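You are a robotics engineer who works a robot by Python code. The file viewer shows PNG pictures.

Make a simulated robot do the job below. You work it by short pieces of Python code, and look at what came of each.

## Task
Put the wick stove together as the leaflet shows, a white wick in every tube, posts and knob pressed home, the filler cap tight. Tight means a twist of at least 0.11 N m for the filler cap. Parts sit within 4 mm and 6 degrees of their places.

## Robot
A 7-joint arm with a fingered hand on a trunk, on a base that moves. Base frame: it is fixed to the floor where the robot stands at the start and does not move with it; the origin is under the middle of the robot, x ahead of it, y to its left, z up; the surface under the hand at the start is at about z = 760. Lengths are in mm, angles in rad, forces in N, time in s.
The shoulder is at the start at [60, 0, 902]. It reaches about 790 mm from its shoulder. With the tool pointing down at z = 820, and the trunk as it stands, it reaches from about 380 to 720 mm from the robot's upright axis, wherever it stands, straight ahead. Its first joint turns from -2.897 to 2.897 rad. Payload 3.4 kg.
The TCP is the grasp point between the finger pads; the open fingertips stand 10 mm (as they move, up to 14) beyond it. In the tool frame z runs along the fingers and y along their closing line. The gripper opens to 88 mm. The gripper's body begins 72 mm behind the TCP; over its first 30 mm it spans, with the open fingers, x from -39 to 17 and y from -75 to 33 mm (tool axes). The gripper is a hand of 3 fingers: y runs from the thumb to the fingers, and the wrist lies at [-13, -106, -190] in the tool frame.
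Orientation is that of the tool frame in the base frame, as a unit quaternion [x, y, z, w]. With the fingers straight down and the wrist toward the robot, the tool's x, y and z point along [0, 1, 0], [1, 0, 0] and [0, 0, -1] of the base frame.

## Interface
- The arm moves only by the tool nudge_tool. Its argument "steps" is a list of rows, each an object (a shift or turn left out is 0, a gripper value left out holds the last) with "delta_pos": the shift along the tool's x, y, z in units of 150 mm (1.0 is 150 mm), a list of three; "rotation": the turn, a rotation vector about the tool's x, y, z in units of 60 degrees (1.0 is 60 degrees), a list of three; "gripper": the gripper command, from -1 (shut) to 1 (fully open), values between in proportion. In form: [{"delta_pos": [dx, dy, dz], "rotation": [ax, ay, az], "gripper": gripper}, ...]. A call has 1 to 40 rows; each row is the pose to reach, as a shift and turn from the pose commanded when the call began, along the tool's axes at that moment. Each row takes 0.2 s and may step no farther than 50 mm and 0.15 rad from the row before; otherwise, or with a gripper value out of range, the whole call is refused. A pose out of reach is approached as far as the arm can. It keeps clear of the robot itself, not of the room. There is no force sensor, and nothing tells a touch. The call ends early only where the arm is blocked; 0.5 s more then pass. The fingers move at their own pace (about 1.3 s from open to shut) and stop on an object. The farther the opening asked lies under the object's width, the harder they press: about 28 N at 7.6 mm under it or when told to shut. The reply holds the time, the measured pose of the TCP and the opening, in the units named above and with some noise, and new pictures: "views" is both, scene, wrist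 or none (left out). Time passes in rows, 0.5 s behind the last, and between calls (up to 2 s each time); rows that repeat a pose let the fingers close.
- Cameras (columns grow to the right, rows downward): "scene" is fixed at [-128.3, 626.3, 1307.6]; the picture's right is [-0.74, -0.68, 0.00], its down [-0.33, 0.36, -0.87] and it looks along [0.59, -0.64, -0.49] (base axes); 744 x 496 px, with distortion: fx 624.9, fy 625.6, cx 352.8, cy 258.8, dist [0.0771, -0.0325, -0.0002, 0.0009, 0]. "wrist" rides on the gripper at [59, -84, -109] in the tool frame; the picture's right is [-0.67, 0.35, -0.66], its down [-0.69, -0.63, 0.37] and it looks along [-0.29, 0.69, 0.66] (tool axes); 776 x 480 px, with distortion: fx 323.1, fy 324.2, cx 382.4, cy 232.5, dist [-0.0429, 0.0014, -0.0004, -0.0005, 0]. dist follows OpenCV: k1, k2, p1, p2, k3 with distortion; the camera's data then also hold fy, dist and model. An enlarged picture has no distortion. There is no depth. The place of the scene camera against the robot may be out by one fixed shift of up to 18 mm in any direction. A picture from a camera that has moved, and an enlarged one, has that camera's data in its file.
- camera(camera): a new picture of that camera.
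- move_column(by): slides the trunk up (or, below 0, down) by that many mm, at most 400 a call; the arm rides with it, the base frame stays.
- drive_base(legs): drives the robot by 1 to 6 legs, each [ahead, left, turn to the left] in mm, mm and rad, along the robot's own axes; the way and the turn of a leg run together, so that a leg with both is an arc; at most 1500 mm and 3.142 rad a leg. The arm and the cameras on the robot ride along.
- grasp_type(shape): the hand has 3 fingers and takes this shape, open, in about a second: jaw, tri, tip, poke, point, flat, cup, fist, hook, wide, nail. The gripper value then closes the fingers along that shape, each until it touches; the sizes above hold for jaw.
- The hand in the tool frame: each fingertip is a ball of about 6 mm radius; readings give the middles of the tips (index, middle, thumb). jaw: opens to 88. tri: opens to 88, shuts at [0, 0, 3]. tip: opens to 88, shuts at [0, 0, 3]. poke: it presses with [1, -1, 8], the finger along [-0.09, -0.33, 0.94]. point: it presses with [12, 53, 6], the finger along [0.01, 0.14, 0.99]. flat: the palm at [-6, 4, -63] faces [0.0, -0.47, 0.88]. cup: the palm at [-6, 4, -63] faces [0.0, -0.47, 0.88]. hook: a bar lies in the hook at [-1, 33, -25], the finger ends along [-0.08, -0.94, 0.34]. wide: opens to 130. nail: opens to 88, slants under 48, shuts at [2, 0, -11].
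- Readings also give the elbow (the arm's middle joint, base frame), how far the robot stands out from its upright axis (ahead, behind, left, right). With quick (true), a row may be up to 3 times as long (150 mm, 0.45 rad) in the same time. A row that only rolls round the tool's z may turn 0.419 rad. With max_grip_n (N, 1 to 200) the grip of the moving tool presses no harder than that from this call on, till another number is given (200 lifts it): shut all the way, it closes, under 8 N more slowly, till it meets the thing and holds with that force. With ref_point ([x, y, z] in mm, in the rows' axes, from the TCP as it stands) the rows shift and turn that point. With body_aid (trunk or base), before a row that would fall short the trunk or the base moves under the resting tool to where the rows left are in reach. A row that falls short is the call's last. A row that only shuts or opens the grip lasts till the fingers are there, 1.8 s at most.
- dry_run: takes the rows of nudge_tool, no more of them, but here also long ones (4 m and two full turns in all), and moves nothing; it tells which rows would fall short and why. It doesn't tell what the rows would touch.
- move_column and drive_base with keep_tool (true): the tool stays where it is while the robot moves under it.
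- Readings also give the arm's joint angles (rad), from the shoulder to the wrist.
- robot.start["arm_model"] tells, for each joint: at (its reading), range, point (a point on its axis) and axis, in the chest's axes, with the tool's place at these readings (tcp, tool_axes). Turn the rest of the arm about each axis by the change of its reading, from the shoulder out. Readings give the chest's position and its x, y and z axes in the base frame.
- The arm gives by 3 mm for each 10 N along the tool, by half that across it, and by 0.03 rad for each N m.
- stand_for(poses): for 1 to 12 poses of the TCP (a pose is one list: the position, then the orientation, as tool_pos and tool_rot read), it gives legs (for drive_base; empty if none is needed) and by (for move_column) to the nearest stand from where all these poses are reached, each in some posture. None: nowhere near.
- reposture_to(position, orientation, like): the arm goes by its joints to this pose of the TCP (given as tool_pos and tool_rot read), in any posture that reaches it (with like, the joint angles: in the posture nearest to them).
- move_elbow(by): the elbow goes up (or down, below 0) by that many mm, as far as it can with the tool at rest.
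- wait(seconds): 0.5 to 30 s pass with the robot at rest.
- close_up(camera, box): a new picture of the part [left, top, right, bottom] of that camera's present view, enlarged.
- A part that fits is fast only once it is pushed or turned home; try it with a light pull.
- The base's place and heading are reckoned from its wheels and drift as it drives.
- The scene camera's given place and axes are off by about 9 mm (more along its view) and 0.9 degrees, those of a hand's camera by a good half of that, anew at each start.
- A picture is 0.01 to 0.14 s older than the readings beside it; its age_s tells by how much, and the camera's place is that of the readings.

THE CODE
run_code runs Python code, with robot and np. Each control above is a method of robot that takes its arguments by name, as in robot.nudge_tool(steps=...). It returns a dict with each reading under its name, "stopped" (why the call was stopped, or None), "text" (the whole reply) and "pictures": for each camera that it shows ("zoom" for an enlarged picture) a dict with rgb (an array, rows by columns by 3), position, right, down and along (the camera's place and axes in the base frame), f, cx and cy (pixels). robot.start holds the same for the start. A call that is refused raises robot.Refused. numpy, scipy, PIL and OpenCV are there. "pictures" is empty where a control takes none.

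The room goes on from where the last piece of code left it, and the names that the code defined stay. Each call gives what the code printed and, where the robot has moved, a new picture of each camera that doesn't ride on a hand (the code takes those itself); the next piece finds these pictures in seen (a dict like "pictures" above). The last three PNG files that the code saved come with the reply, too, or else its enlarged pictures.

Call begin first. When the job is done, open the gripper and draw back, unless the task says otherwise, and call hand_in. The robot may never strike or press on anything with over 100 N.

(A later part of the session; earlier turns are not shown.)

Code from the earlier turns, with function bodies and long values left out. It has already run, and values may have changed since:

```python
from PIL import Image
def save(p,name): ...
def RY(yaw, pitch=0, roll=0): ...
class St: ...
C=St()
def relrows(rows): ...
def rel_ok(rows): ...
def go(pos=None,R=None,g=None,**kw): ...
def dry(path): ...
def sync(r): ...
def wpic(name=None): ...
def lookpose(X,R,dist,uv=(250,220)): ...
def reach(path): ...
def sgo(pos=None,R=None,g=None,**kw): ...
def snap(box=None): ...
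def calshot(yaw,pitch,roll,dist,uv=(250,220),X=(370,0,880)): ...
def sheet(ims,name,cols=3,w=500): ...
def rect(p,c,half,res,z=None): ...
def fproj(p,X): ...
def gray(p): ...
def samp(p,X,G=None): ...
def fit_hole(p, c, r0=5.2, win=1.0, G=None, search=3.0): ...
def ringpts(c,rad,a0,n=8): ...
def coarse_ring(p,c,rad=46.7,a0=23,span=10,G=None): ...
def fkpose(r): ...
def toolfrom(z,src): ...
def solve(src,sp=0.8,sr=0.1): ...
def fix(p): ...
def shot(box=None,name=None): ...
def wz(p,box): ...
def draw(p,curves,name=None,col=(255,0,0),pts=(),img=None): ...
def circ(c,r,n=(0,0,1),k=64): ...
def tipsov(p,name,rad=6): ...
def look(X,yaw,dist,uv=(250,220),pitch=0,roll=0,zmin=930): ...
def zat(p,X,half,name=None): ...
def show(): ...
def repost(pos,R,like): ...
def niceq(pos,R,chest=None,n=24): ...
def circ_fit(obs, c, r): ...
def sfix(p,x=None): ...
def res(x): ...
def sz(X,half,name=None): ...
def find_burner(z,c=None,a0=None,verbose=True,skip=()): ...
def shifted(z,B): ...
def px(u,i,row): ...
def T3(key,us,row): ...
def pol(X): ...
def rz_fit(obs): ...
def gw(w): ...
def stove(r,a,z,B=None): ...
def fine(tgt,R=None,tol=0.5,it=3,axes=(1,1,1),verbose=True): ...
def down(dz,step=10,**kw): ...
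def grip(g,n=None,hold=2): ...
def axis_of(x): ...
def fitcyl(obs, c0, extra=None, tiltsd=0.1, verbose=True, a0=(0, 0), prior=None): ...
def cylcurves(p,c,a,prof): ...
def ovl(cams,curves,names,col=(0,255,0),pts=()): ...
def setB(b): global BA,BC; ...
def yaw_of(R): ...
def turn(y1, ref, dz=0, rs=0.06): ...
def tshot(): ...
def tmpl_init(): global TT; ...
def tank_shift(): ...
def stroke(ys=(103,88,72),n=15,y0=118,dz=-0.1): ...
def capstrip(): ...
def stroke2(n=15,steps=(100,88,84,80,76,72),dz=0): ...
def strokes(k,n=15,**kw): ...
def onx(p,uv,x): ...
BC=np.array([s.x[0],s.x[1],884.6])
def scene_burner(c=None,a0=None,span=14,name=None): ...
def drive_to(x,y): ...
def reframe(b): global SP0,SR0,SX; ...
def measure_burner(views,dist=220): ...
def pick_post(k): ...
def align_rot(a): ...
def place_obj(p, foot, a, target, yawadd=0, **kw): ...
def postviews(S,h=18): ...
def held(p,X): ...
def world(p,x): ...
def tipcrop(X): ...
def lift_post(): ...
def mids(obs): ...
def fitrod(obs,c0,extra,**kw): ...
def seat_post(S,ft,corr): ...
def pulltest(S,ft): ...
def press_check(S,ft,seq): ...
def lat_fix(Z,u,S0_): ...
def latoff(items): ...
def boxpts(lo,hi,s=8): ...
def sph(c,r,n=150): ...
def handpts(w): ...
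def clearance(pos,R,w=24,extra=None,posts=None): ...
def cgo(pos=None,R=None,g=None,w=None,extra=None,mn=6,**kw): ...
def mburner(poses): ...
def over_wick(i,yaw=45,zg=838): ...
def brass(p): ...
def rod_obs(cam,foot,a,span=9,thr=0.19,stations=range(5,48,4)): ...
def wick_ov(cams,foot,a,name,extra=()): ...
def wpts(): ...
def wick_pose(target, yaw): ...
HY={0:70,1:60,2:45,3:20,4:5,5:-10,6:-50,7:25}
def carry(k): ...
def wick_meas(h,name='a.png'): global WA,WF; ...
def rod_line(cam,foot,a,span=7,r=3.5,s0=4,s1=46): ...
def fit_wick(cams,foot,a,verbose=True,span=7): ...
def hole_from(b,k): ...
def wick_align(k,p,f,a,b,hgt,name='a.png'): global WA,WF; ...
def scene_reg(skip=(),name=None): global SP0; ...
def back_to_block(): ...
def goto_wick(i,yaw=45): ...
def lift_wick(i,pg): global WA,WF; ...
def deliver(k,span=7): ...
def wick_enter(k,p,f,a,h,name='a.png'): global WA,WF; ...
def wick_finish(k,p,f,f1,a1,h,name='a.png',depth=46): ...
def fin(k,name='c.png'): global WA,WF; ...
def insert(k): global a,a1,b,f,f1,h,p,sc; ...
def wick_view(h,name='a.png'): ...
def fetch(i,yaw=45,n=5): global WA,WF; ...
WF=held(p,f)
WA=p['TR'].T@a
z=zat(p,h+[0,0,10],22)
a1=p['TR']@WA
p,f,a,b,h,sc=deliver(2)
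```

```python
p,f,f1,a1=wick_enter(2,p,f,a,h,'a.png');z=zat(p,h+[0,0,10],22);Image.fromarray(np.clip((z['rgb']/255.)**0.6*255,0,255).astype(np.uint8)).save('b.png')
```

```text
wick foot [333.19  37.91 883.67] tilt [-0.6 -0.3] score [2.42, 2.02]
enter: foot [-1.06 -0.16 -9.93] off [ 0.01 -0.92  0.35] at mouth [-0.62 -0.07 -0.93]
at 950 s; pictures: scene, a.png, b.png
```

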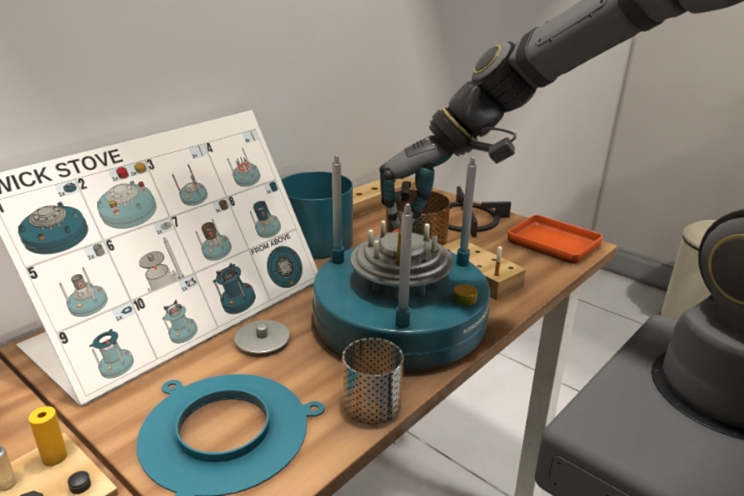

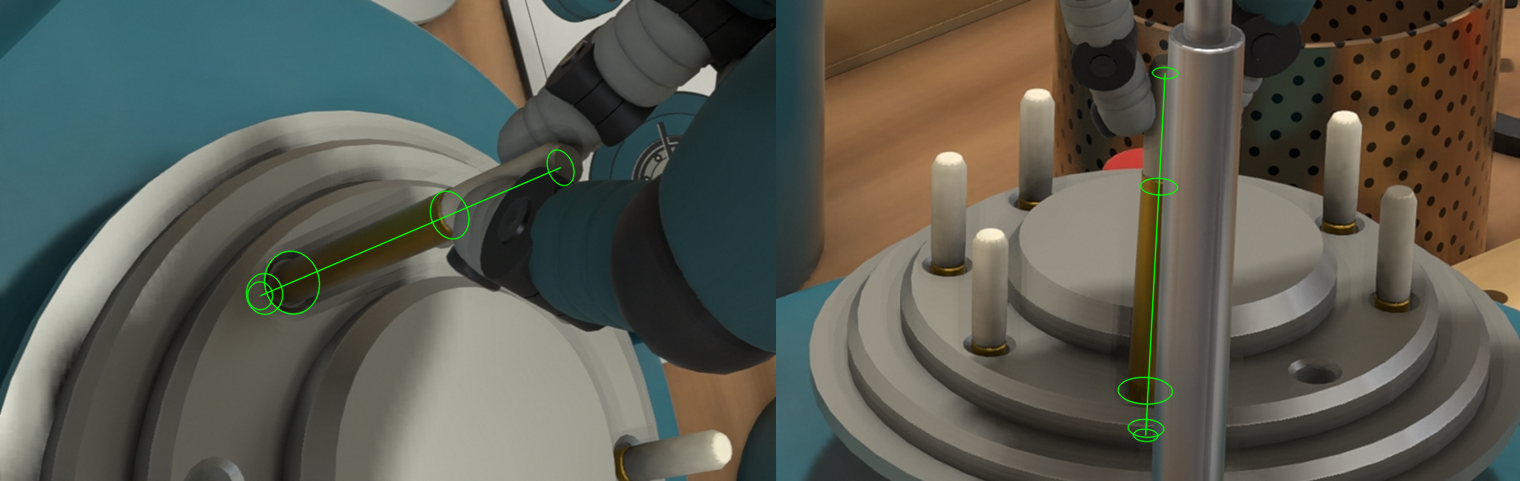

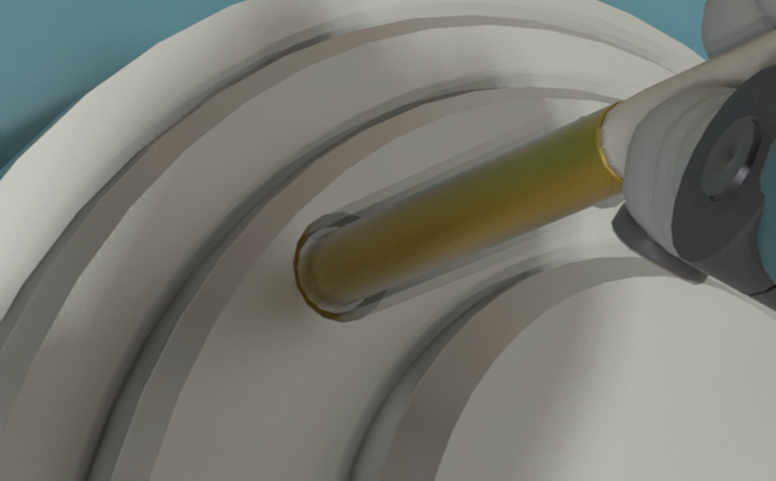

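```python
fin(2);HY[3]=30
fetch(0,yaw=15);p,f,a,b,h,sc=deliver(3)
```

```text
grip off axis [-1.26 -0.39]
deep [-0.5   0.67 24.9 ] off [-0.48 -0.26  1.26]
grip w 16.0 [[0.5, 14.6, 4.6], [-7.8, -4.6, -39.1], [-0.4, -16.2, 3.1]]
grip w 18.6 [[-0.1, 16.8, 4.4], [-6.9, -3.2, -38.6], [-0.4, -17.4, 2.4]]
fine 2 T [ 295.29 -170.25  838.74] e [ 0.47  0.7  -0.74] off [ 0.24 -2.    1.3 ] tilt [-0.02 -0.17  0.09]
t 970.6 pos [ 295.  -169.7  837.7] err [-0.06 -1.46  0.26] rerr [-0.07 -0.09  0.11] w 19.0 q [ 0.64  0.32  0.01  2.19  1.23  0.52 -1.97] elb [  26.  -85. 1263.] chest 1022.3
grip w 0.0 [[0.6, 6.1, 3.5], [-6.9, -3.0, -45.1], [-0.2, -9.0, 2.9]]
wick foot [ 292.07 -169.5   872.33] tilt [1.01 1.6 ] score [2.9, 2.87]
in hand [ 0.13 -4.78 75.45] [1.3  1.49] 0.0
t 985.5 pos [317.6   9.9 989.3] err [0.28 0.85 1.17] rerr [ 0.09 -0.09 -0.  ] w 0.0 q [ 0.23 -0.1   0.08  2.14  0.7   0.68 -1.13] elb [ -59.  -16. 1287.] chest 1022.3
few holes 1
wick foot [312.6    7.88 913.92] tilt [2.93 1.12] score [2.1, 2.89]
change in hand [-0.53 -2.85 -0.09] [[0.6, 6.1, 3.5], [-7.3, -2.8, -47.9], [-0.9, -8.5, 1.3]]
few holes 1
wick foot [313.38   7.63 890.69] tilt [0.86 0.1 ] score [2.38, 2.98]
change in hand [-0.72  0.93  0.06] [[0.6, 6.1, 3.5], [-7.3, -2.8, -47.9], [-0.9, -8.5, 1.3]]
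  foot-hole [-0.58 -1.6   6.09]
at 988 s; pictures: scene, c.png, b.png, a.png
```

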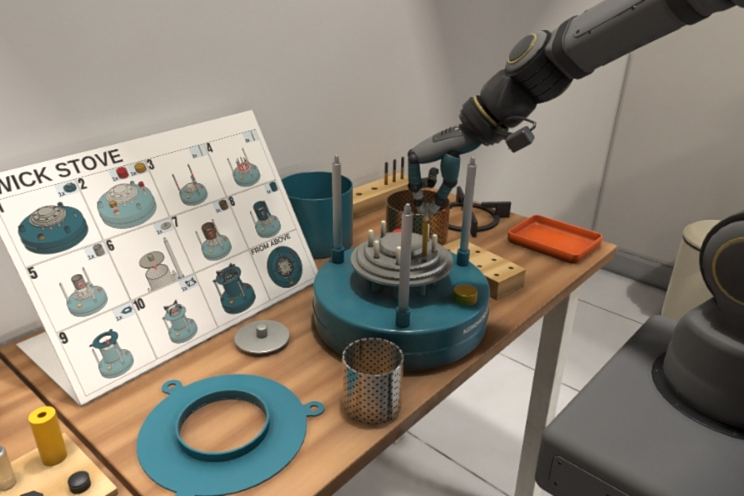

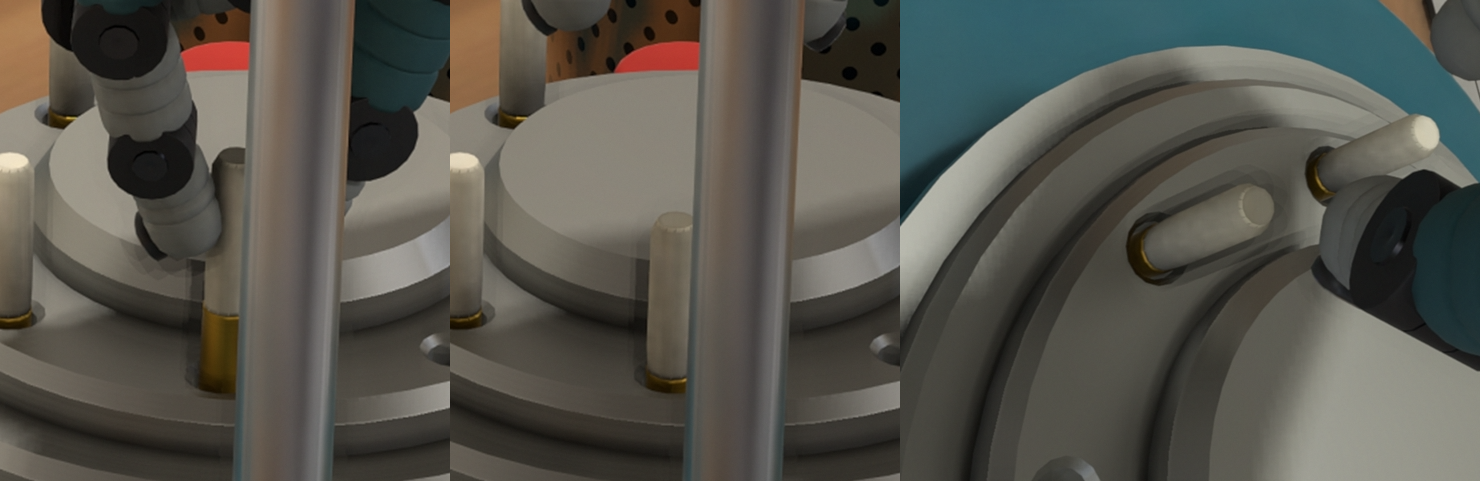

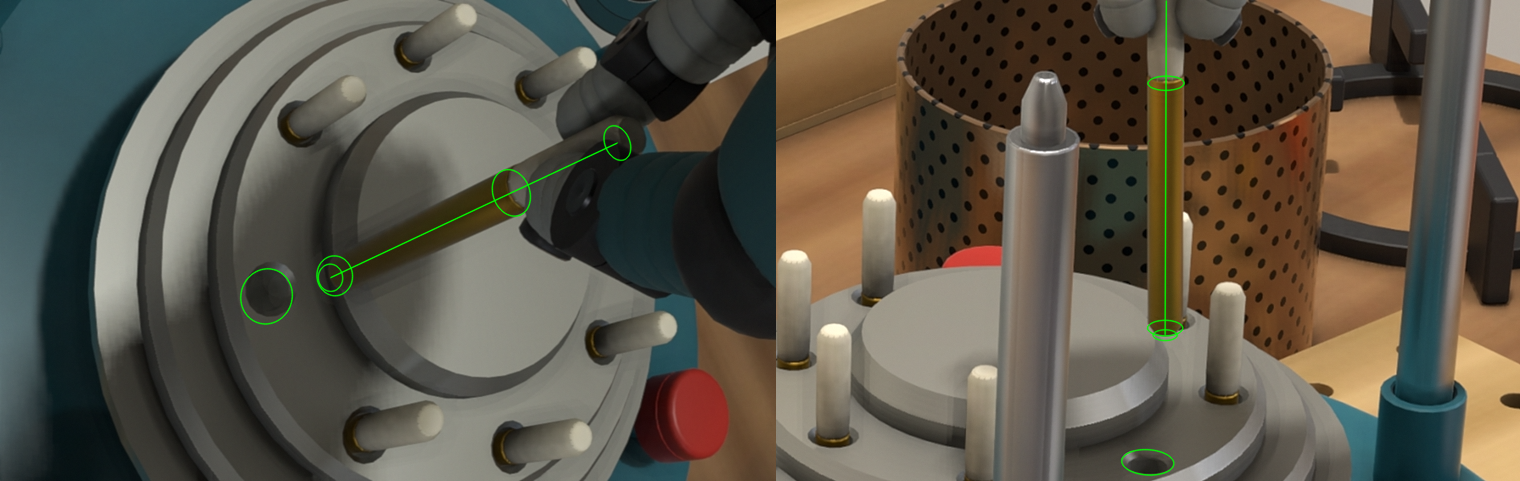

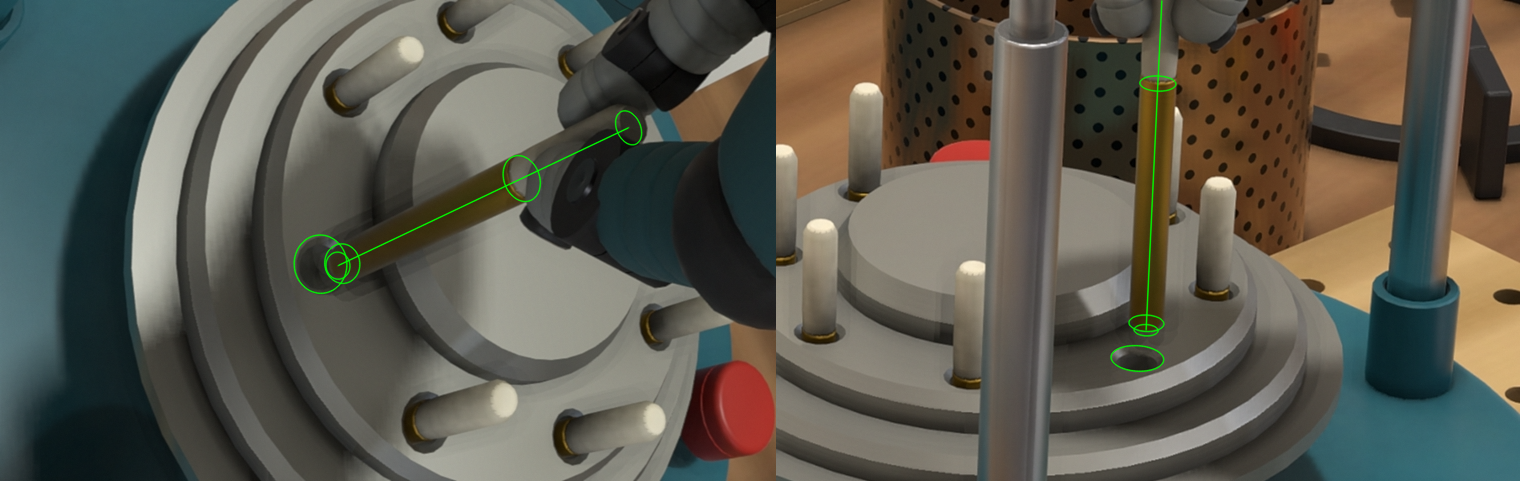

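```python
insert(3)
```

```text
few holes 1
wick foot [313.46   9.9  890.17] tilt [ 0.93 -0.09] score [2.37, 2.95]
change in hand [ 1.57 -0.61 -0.04] [[0.6, 6.1, 3.5], [-7.3, -2.8, -47.9], [0.5, -7.8, 1.9]]
  foot-hole [-0.51  0.66  5.57]
wick foot [313.72   9.16 886.84] tilt [0.57 0.36] score [2.44, 2.92]
enter: foot [-1.11  0.61 -6.75] off [-1.24 -0.69  1.72] at mouth [-0.24 -0.08  2.24]
grip off axis [0.36 0.31]
deep [ 1.03 -0.07 23.35] off [-0.22 -0.75  1.1 ]
grip w 19.5 [[-0.4, 15.4, 2.8], [-7.1, -2.6, -40.5], [0.4, -16.2, 2.2]]
at 1000 s; pictures: scene, b.png, a.png, c.png
```

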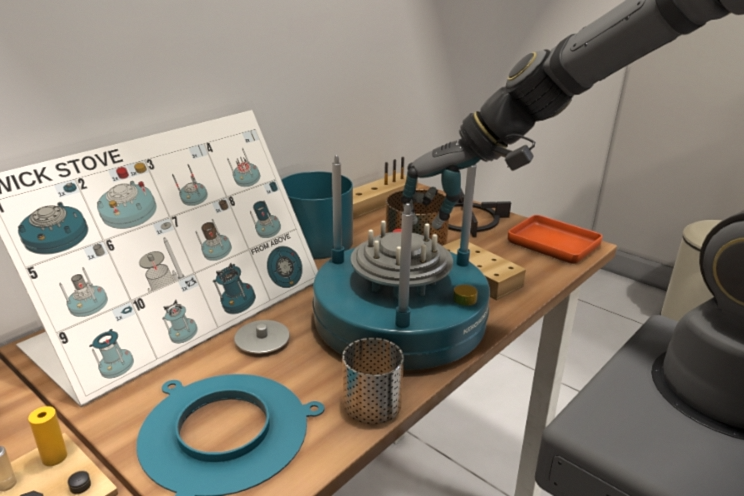

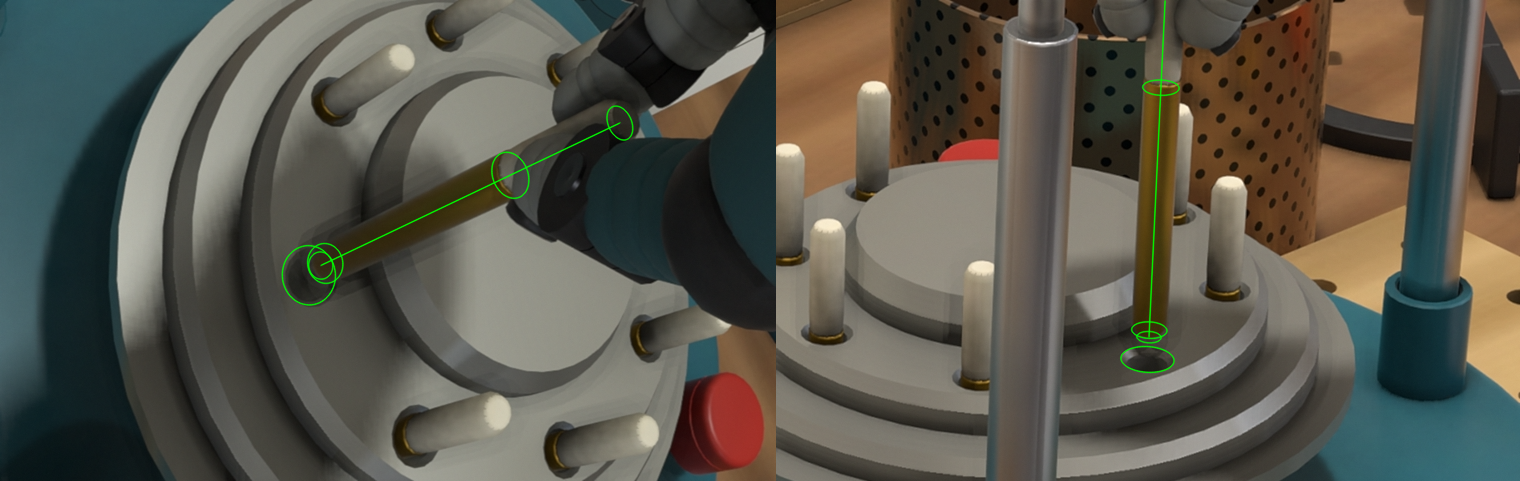

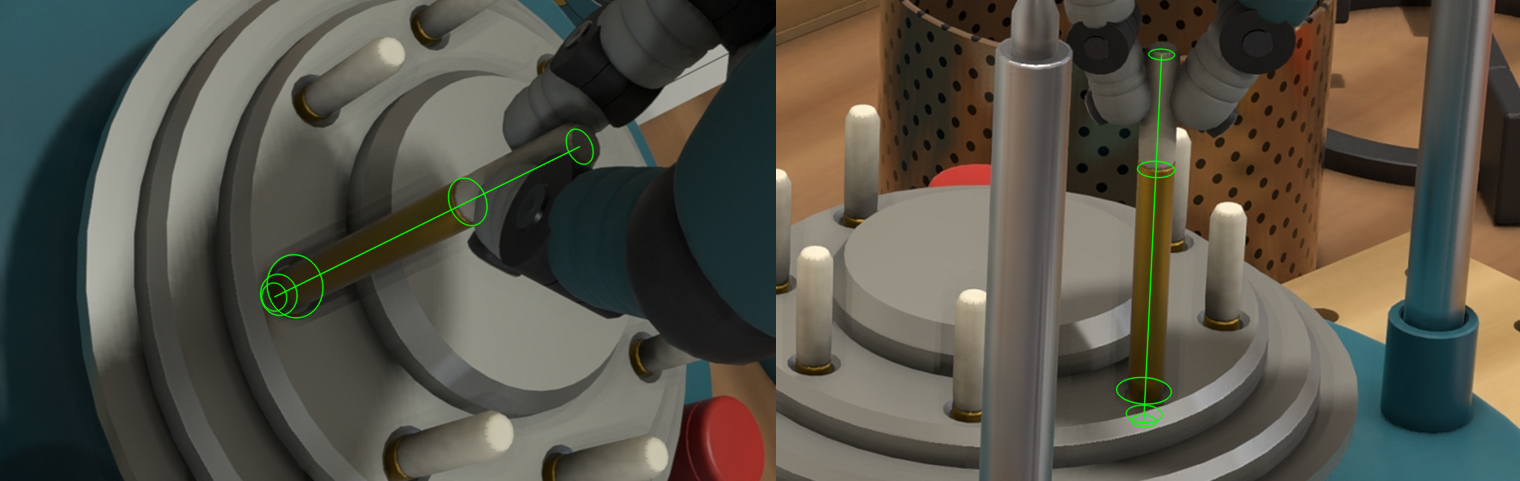

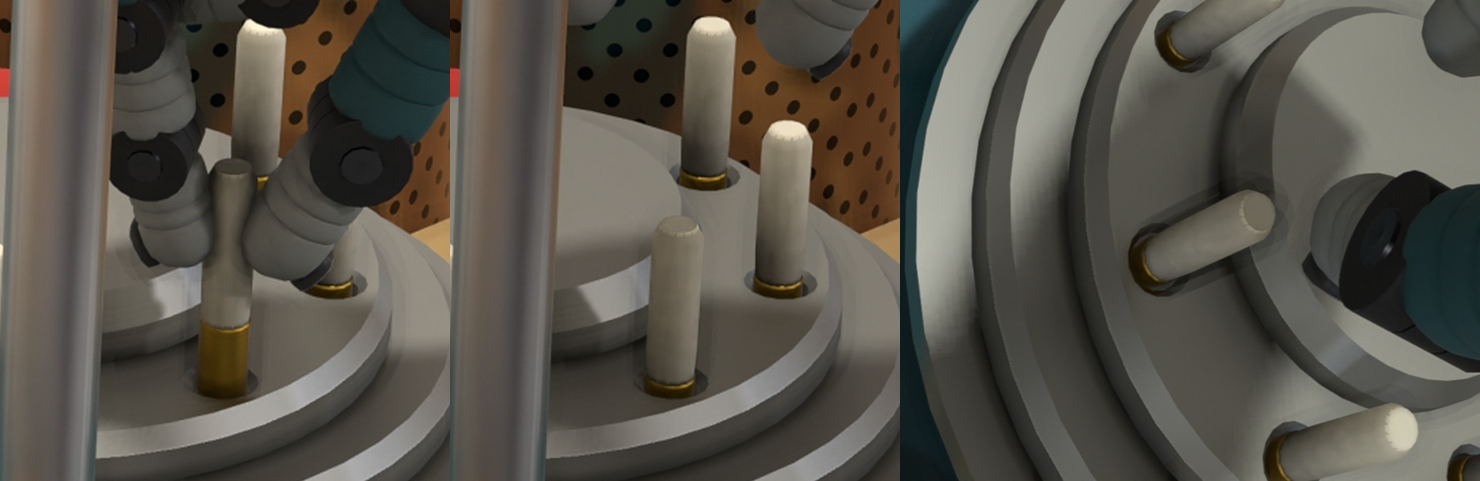

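```python
cgo(C.pos+[0,0,1030-C.pos[2]],verbose=False);cgo((335,-25,1050),RY(20,0,-10))
p=shot();z=zat(p,BC,75);Z=sz(BC+[0,0,10],60);Image.fromarray(np.hstack([z['rgb'],Z['rgb'][:481]])).save('a.png')
cgo((335,0,1070),RY(10),verbose=False);robot.grasp_type(shape='tri');C.grip=1;C.last=robot.wait(seconds=0.5)
cgo((300,170,1060),RY(-10));pl1=shot(name='b.png')
cgo((300,260,980),RY(-60));pl2=shot(name='c.png')
```

```text
t 1002.4 pos [ 336.5  -24.3 1051.6] err [1.5 0.7 1.6] rerr [-0.07  0.11  0.09] w 19.5 q [ 0.32 -0.17  0.22  1.99  0.28  0.68 -0.66] elb [ -78.   -7. 1282.] chest 1022.3
t 1007.3 pos [ 298.9  169.8 1060.8] err [-1.1 -0.2  0.8] rerr [ 0.   -0.    0.18] w 87.1 q [ 0.5  -0.17  1.04  1.87 -0.35  0.89  0.89] elb [ -78.   20. 1282.] chest 1021.6
t 1010.7 pos [300.4 261.5 980. ] err [0.4 1.5 0. ] rerr [-0.11 -0.03  0.13] w 87.1 q [-0.3   0.72  0.9   1.31 -1.06  1.77  2.23] elb [ 105.   65. 1204.] chest 1021.6
at 1011 s; pictures: scene, a.png, b.png, c.png
```

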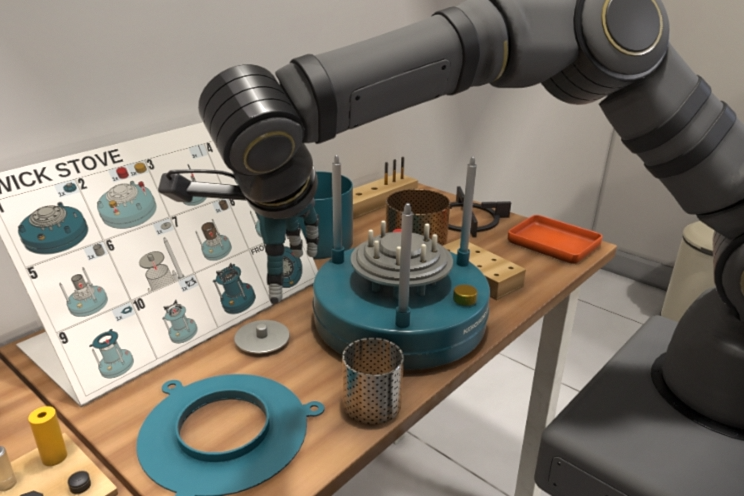

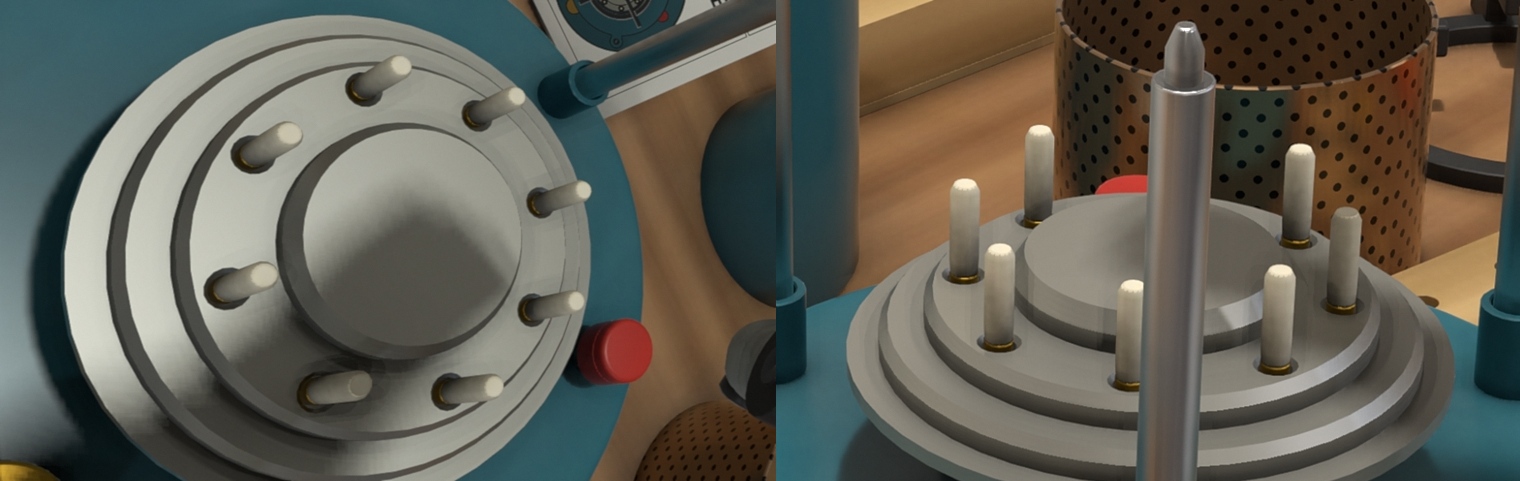

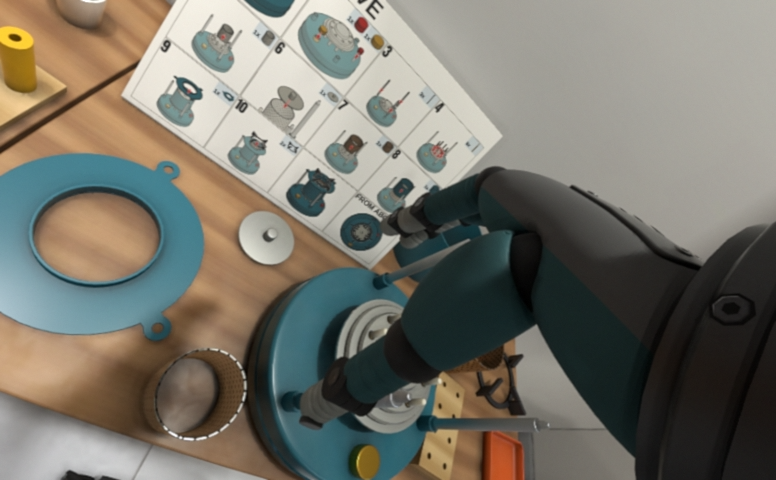

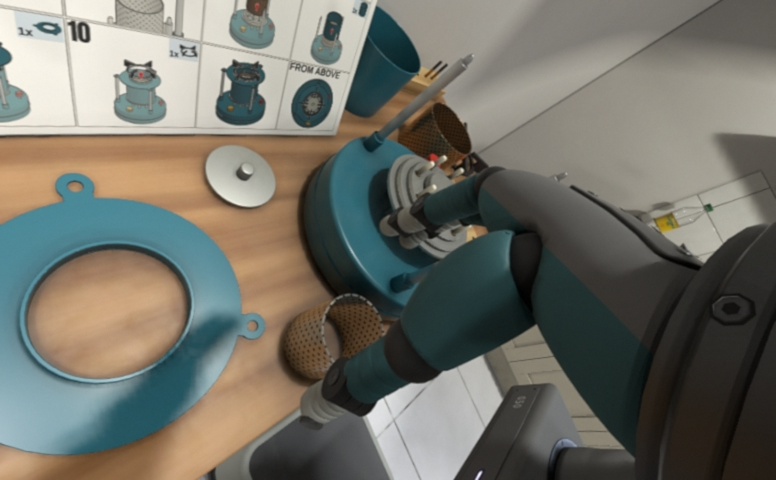

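```python
save(pl1,'a.png');save(pl2,'b.png')
s=robot.camera(camera='scene')['pictures']['scene'];save(s,'c.png')
```

```text
at 1011 s; pictures: a.png, b.png, c.png
```

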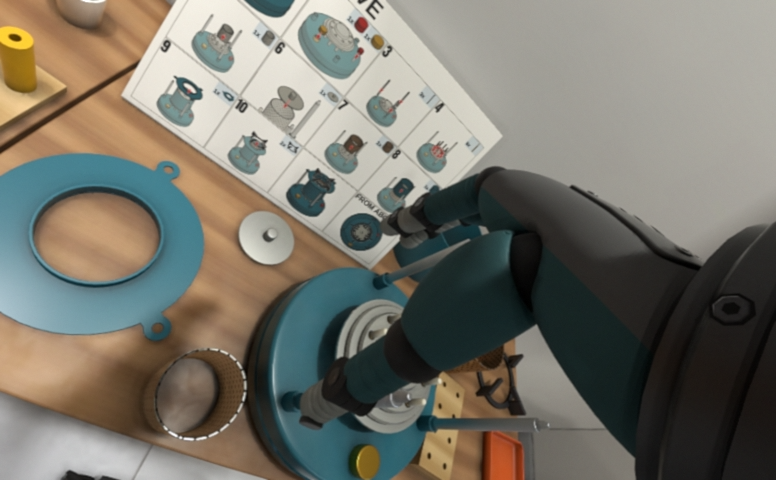

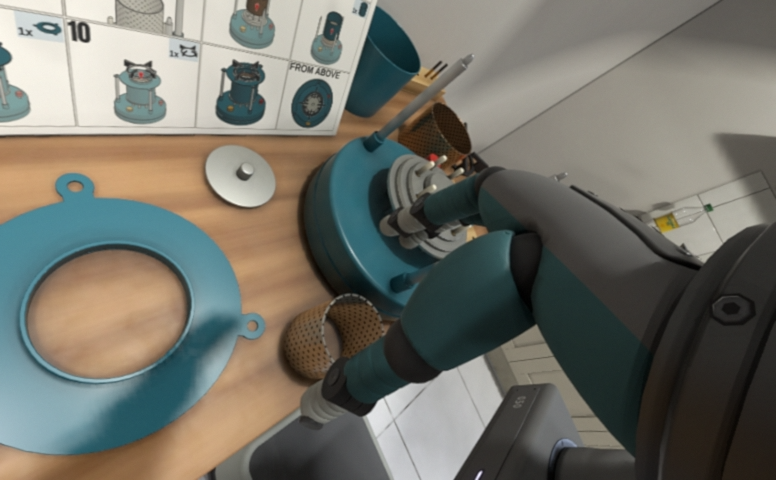

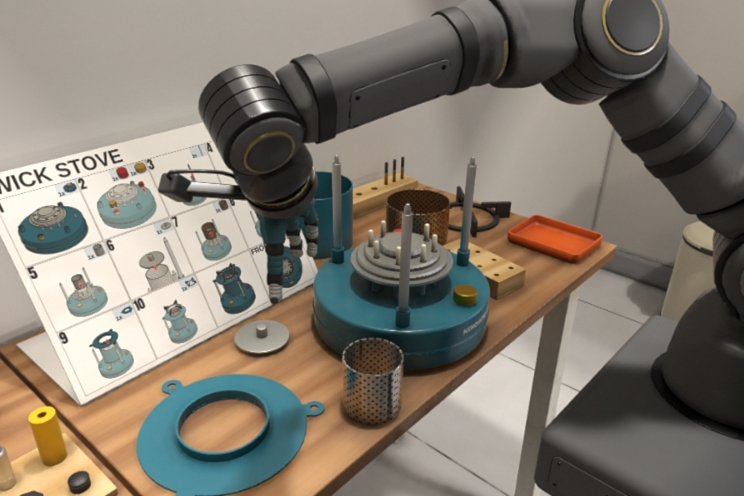

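```python
z1=sz([262,167,805],70,'a.png')
p=shot()
z2=zat(p,[262,167,810],65,'b.png')
z3=wz(p,[0,0,380,140]);save(z3,'c.png')
```

```text
at 1012 s; pictures: scene, a.png, b.png, c.png
```

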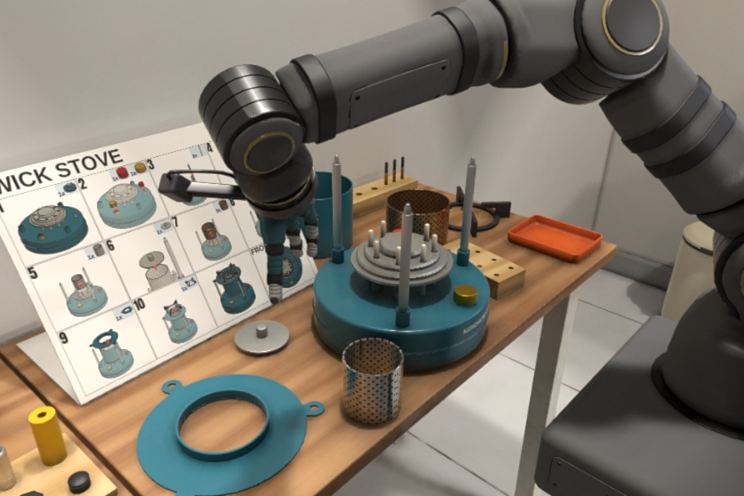

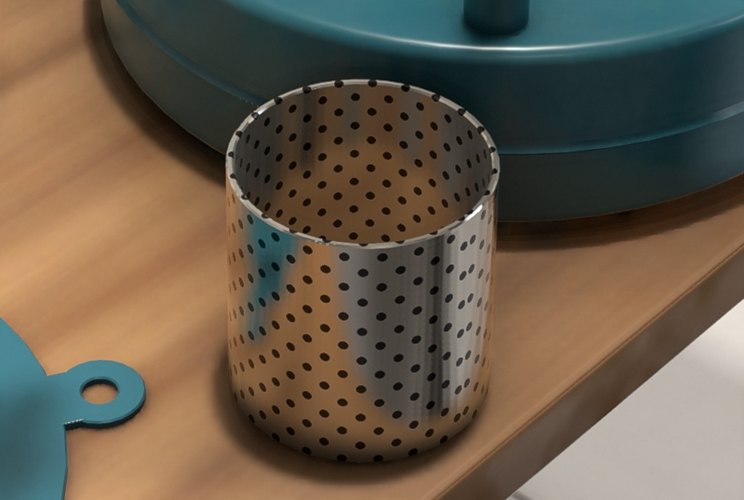

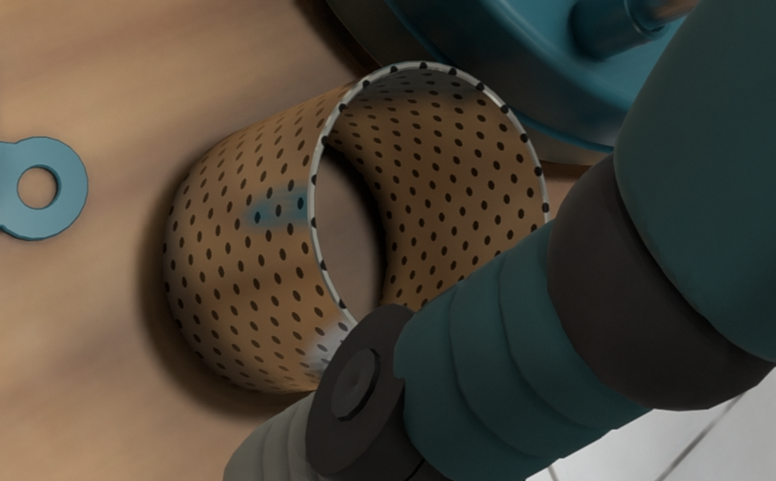

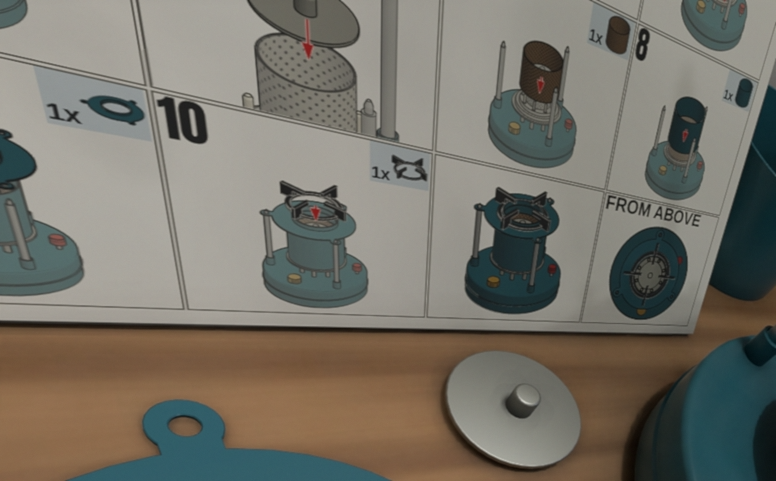

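```python
obs=[(z1,'c',0,'r',[(226,161),(240,125),(290,91),(362,79),(430,89),(480,120),(499,161),(480,208),(430,236),(362,247),(290,234),(243,203)]),
(z1,'s',0,'r',[(228,300),(230,380),(495,300),(492,380)]),
(z1,'c','h','r',[(260,432),(310,455),(365,462),(420,451),(470,422)]),
(z2,'c',0,'r',[(308,205),(318,140),(355,85),(415,61),(475,79),(525,130),(549,200),(318,270),(340,310)]),
(z2,'c','h','r',[(164,255),(175,195),(178,315),(215,365)]),
(pl1,'c',0,'r',[(156,395),(200,348),(246,385),(200,438)])]
c,a,e=fitcyl(obs,[262,167,845],{'r':37,'h':85},tiltsd=0.001)
z4=wz(p,[270,45,360,135]);save(z4,'a.png')
z5=wz(p,[100,35,280,130]);save(z5,'b.png')
```

```text
top [266.85 166.87 834.28] tilt deg [0.13 0.05] {'r': np.float64(36.92), 'h': np.float64(74.68)} rms mm 0.61 max 1.42
at 1012 s; pictures: a.png, b.png
```

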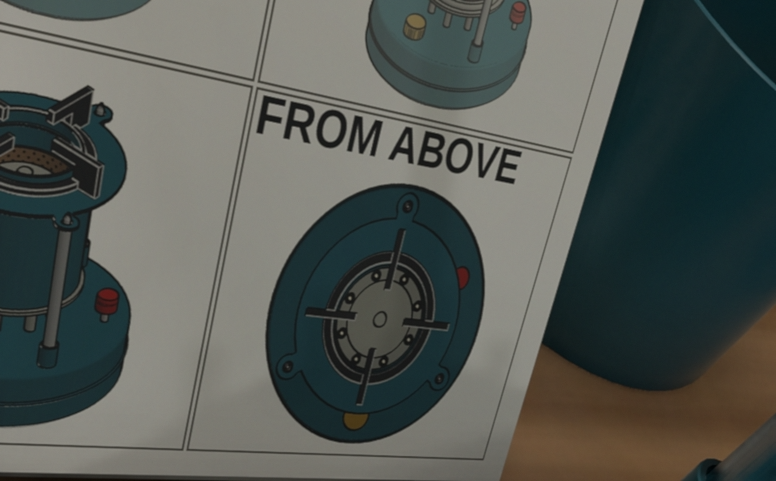

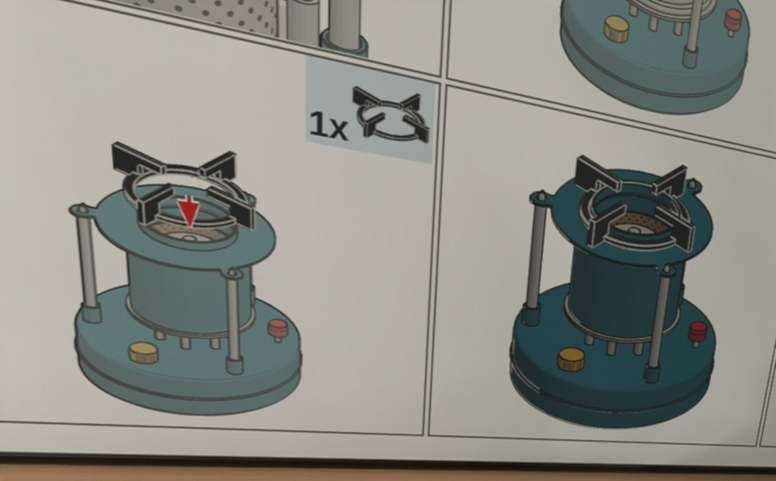

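```python
print(C.last['fingertips'])
R=RY(10);tp=np.array([267,170,1060.])
go([300,240,1060],verbose=False)
q=niceq(tp,R);print(q)
repost(tp,R,q)
cgo([267,190,900],R)
p2=shot(name='a.png');z6=zat(p2,[267,167,815],60,'b.png')
draw(z6,[circ(c,36.9),circ(c-[0,0,74.5],36.9)],'c.png',(0,255,0))
```

```text
[[6.8, 45.8, 3.1], [-6.8, 49.8, 3.7], [-0.1, -50.7, 1.0]]
[-0.55 -0.25  0.03  2.04 -0.34  0.78  0.58]
t 1014.9 pos [ 268.   169.4 1061. ] err [ 1.  -0.6  1. ] rerr [-0.01  0.16 -0.18] w 87.1 q [-0.53 -0.24  0.05  2.03 -0.33  0.78  0.58] elb [ -96.  -32. 1283.] chest 1023.0
t 1016.6 pos [267.8 190.2 899.8] err [ 0.8  0.2 -0.2] rerr [-0.01  0.16 -0.18] w 87.1 q [-0.45  0.05  0.2   2.29 -0.94  0.36  1.3 ] elb [ -30.    7. 1281.] chest 1023.0
at 1017 s; pictures: scene, a.png, b.png, c.png
```

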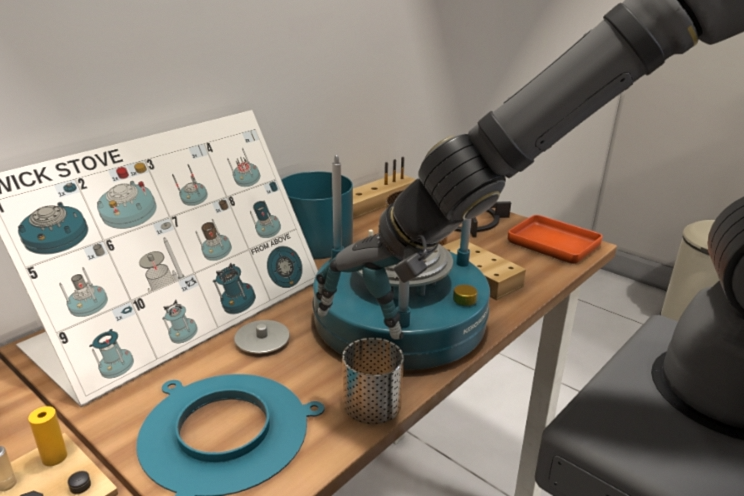

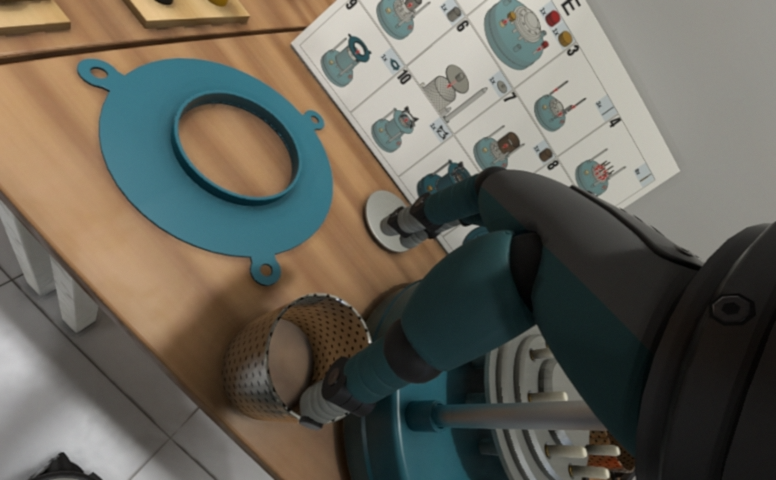

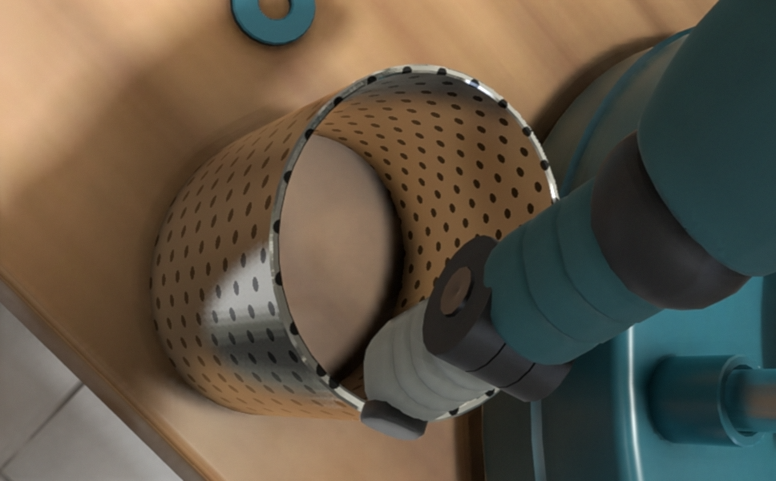

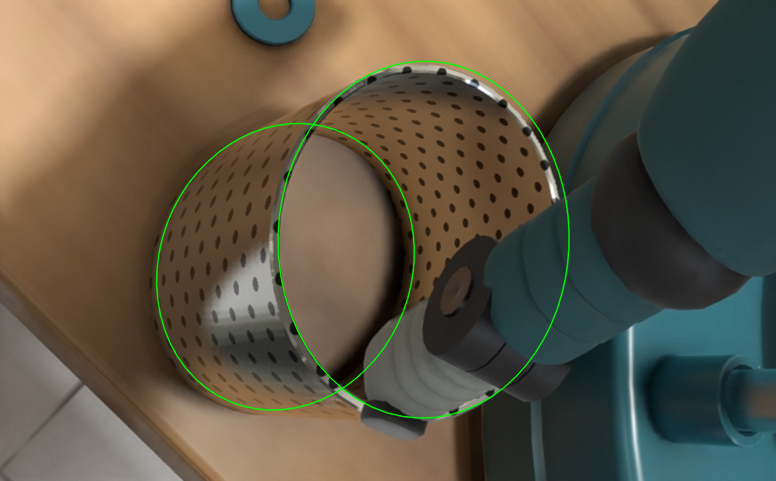

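```python
obs2=obs[3:5]+[(z6,'c',0,'r',[(270,240),(282,168),(325,103),(410,65),(470,76),(525,118),(557,190),(280,310),(315,372),(355,407),(470,408)]),
(z6,'c','h','r',[(151,285),(160,215),(190,165),(165,350),(205,395)]),
(z6,'c','h','ri',[(330,137),(380,172),(404,240),(398,305)])]
c,a,e=fitcyl(obs2,[266,167,834],{'r':37,'h':75,'ri':35},tiltsd=0.0003)
cI=c.copy();eI=e
# leaflet panel 8
z=wz(p2,[455,125,545,181]);save(z,'a.png')
s=sz([600,60,860],60,'b.png')
```

```text
top [266.09 166.95 832.52] tilt deg [0.01 0.  ] {'r': np.float64(37.18), 'h': np.float64(73.7), 'ri': np.float64(35.32)} rms mm 0.50 max 2.03
at 1017 s; pictures: a.png, b.png
```

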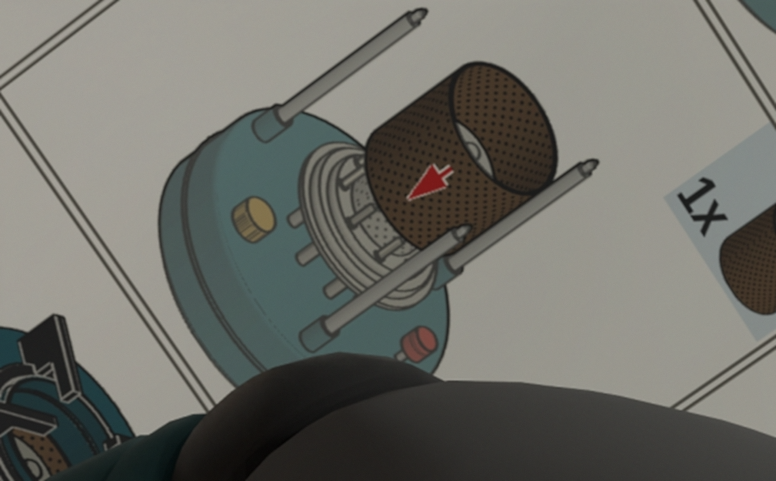

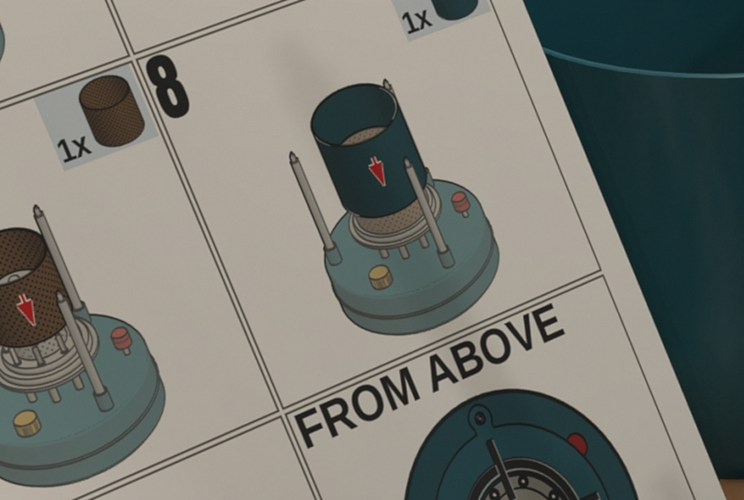

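```python
R=RY(0)
cgo([266.1+1.5,167,855],R,1.0)
fine([266.1+1.5,167,850])
down(30,step=8)
p=shot(name='a.png');s=sz([266,167,830],70,'b.png')
```

```text
t 1018.3 pos [267.5 168.4 855.6] err [-0.1  1.4  0.6] rerr [ 0.16 -0.16  0.16] w 87.1 q [-0.5   0.16  0.14  2.35 -1.36  0.39  1.87] elb [  -3.   22. 1273.] chest 1023.0
fine 2 T [267.99 167.07 850.26] e [-0.39 -0.07 -0.26] off [1.46 0.13 0.17] tilt [ 0.24 -0.2   0.1 ]
t 1023.3 pos [266.6 166.8 820.5] err [ 0.07 -0.15  0.41] rerr [ 0.16 -0.16  0.16] w 87.2 q [-0.53  0.27  0.12  2.36 -1.67  0.4   2.2 ] elb [  20.   40. 1264.] chest 1023.0
at 1024 s; pictures: scene, a.png, b.png
```

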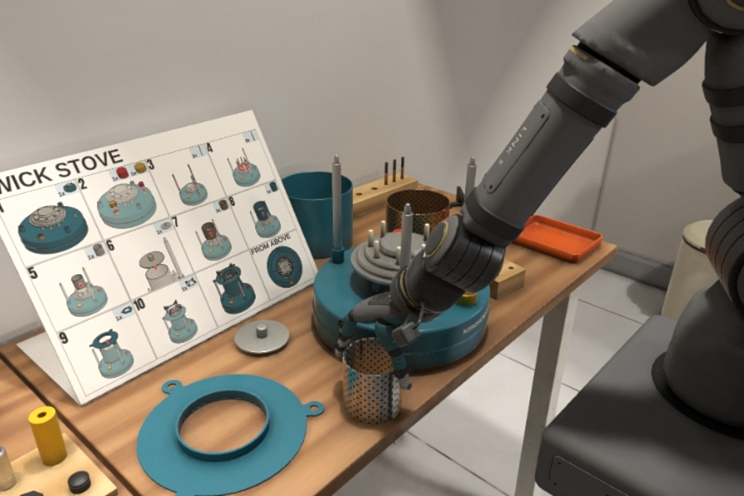

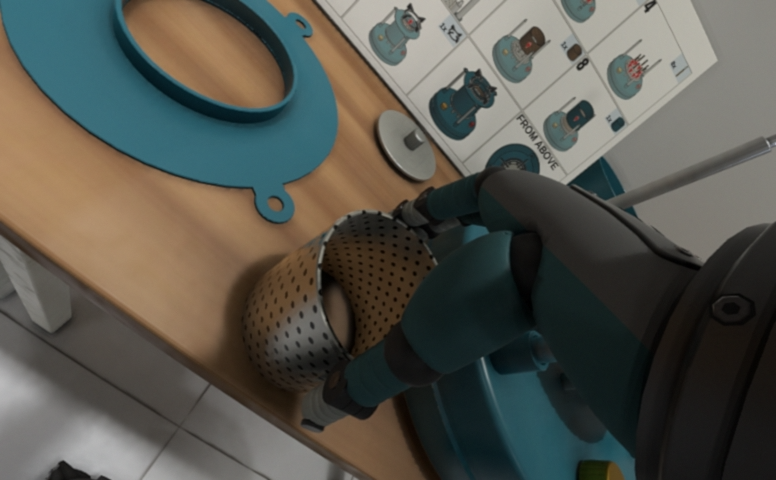

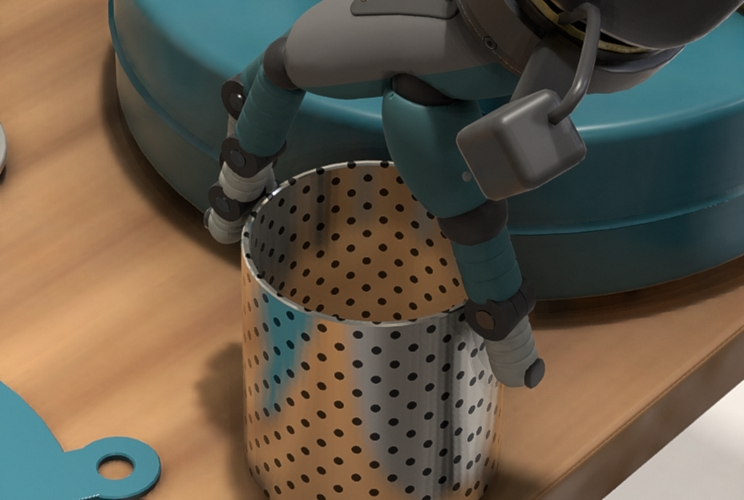

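```python
down(-5,verbose=False)
grip(-1,10,3)
p=shot(name='a.png');s=sz([266,167,820],70,'b.png');show()
```

```text
grip w 70.6 [[7.2, 39.6, 3.1], [-6.6, 40.5, 3.3], [-0.6, -41.0, 3.2]]
t 1027.1 pos [266.5 166.7 826.1] err [-0.03 -0.25  1.01] rerr [ 0.16 -0.32  0.16] w 70.6 q [-0.53  0.26  0.12  2.36 -1.64  0.39  2.16] elb [  17.   34. 1267.] chest 1023.0
at 1027 s; pictures: scene, a.png, b.png
```

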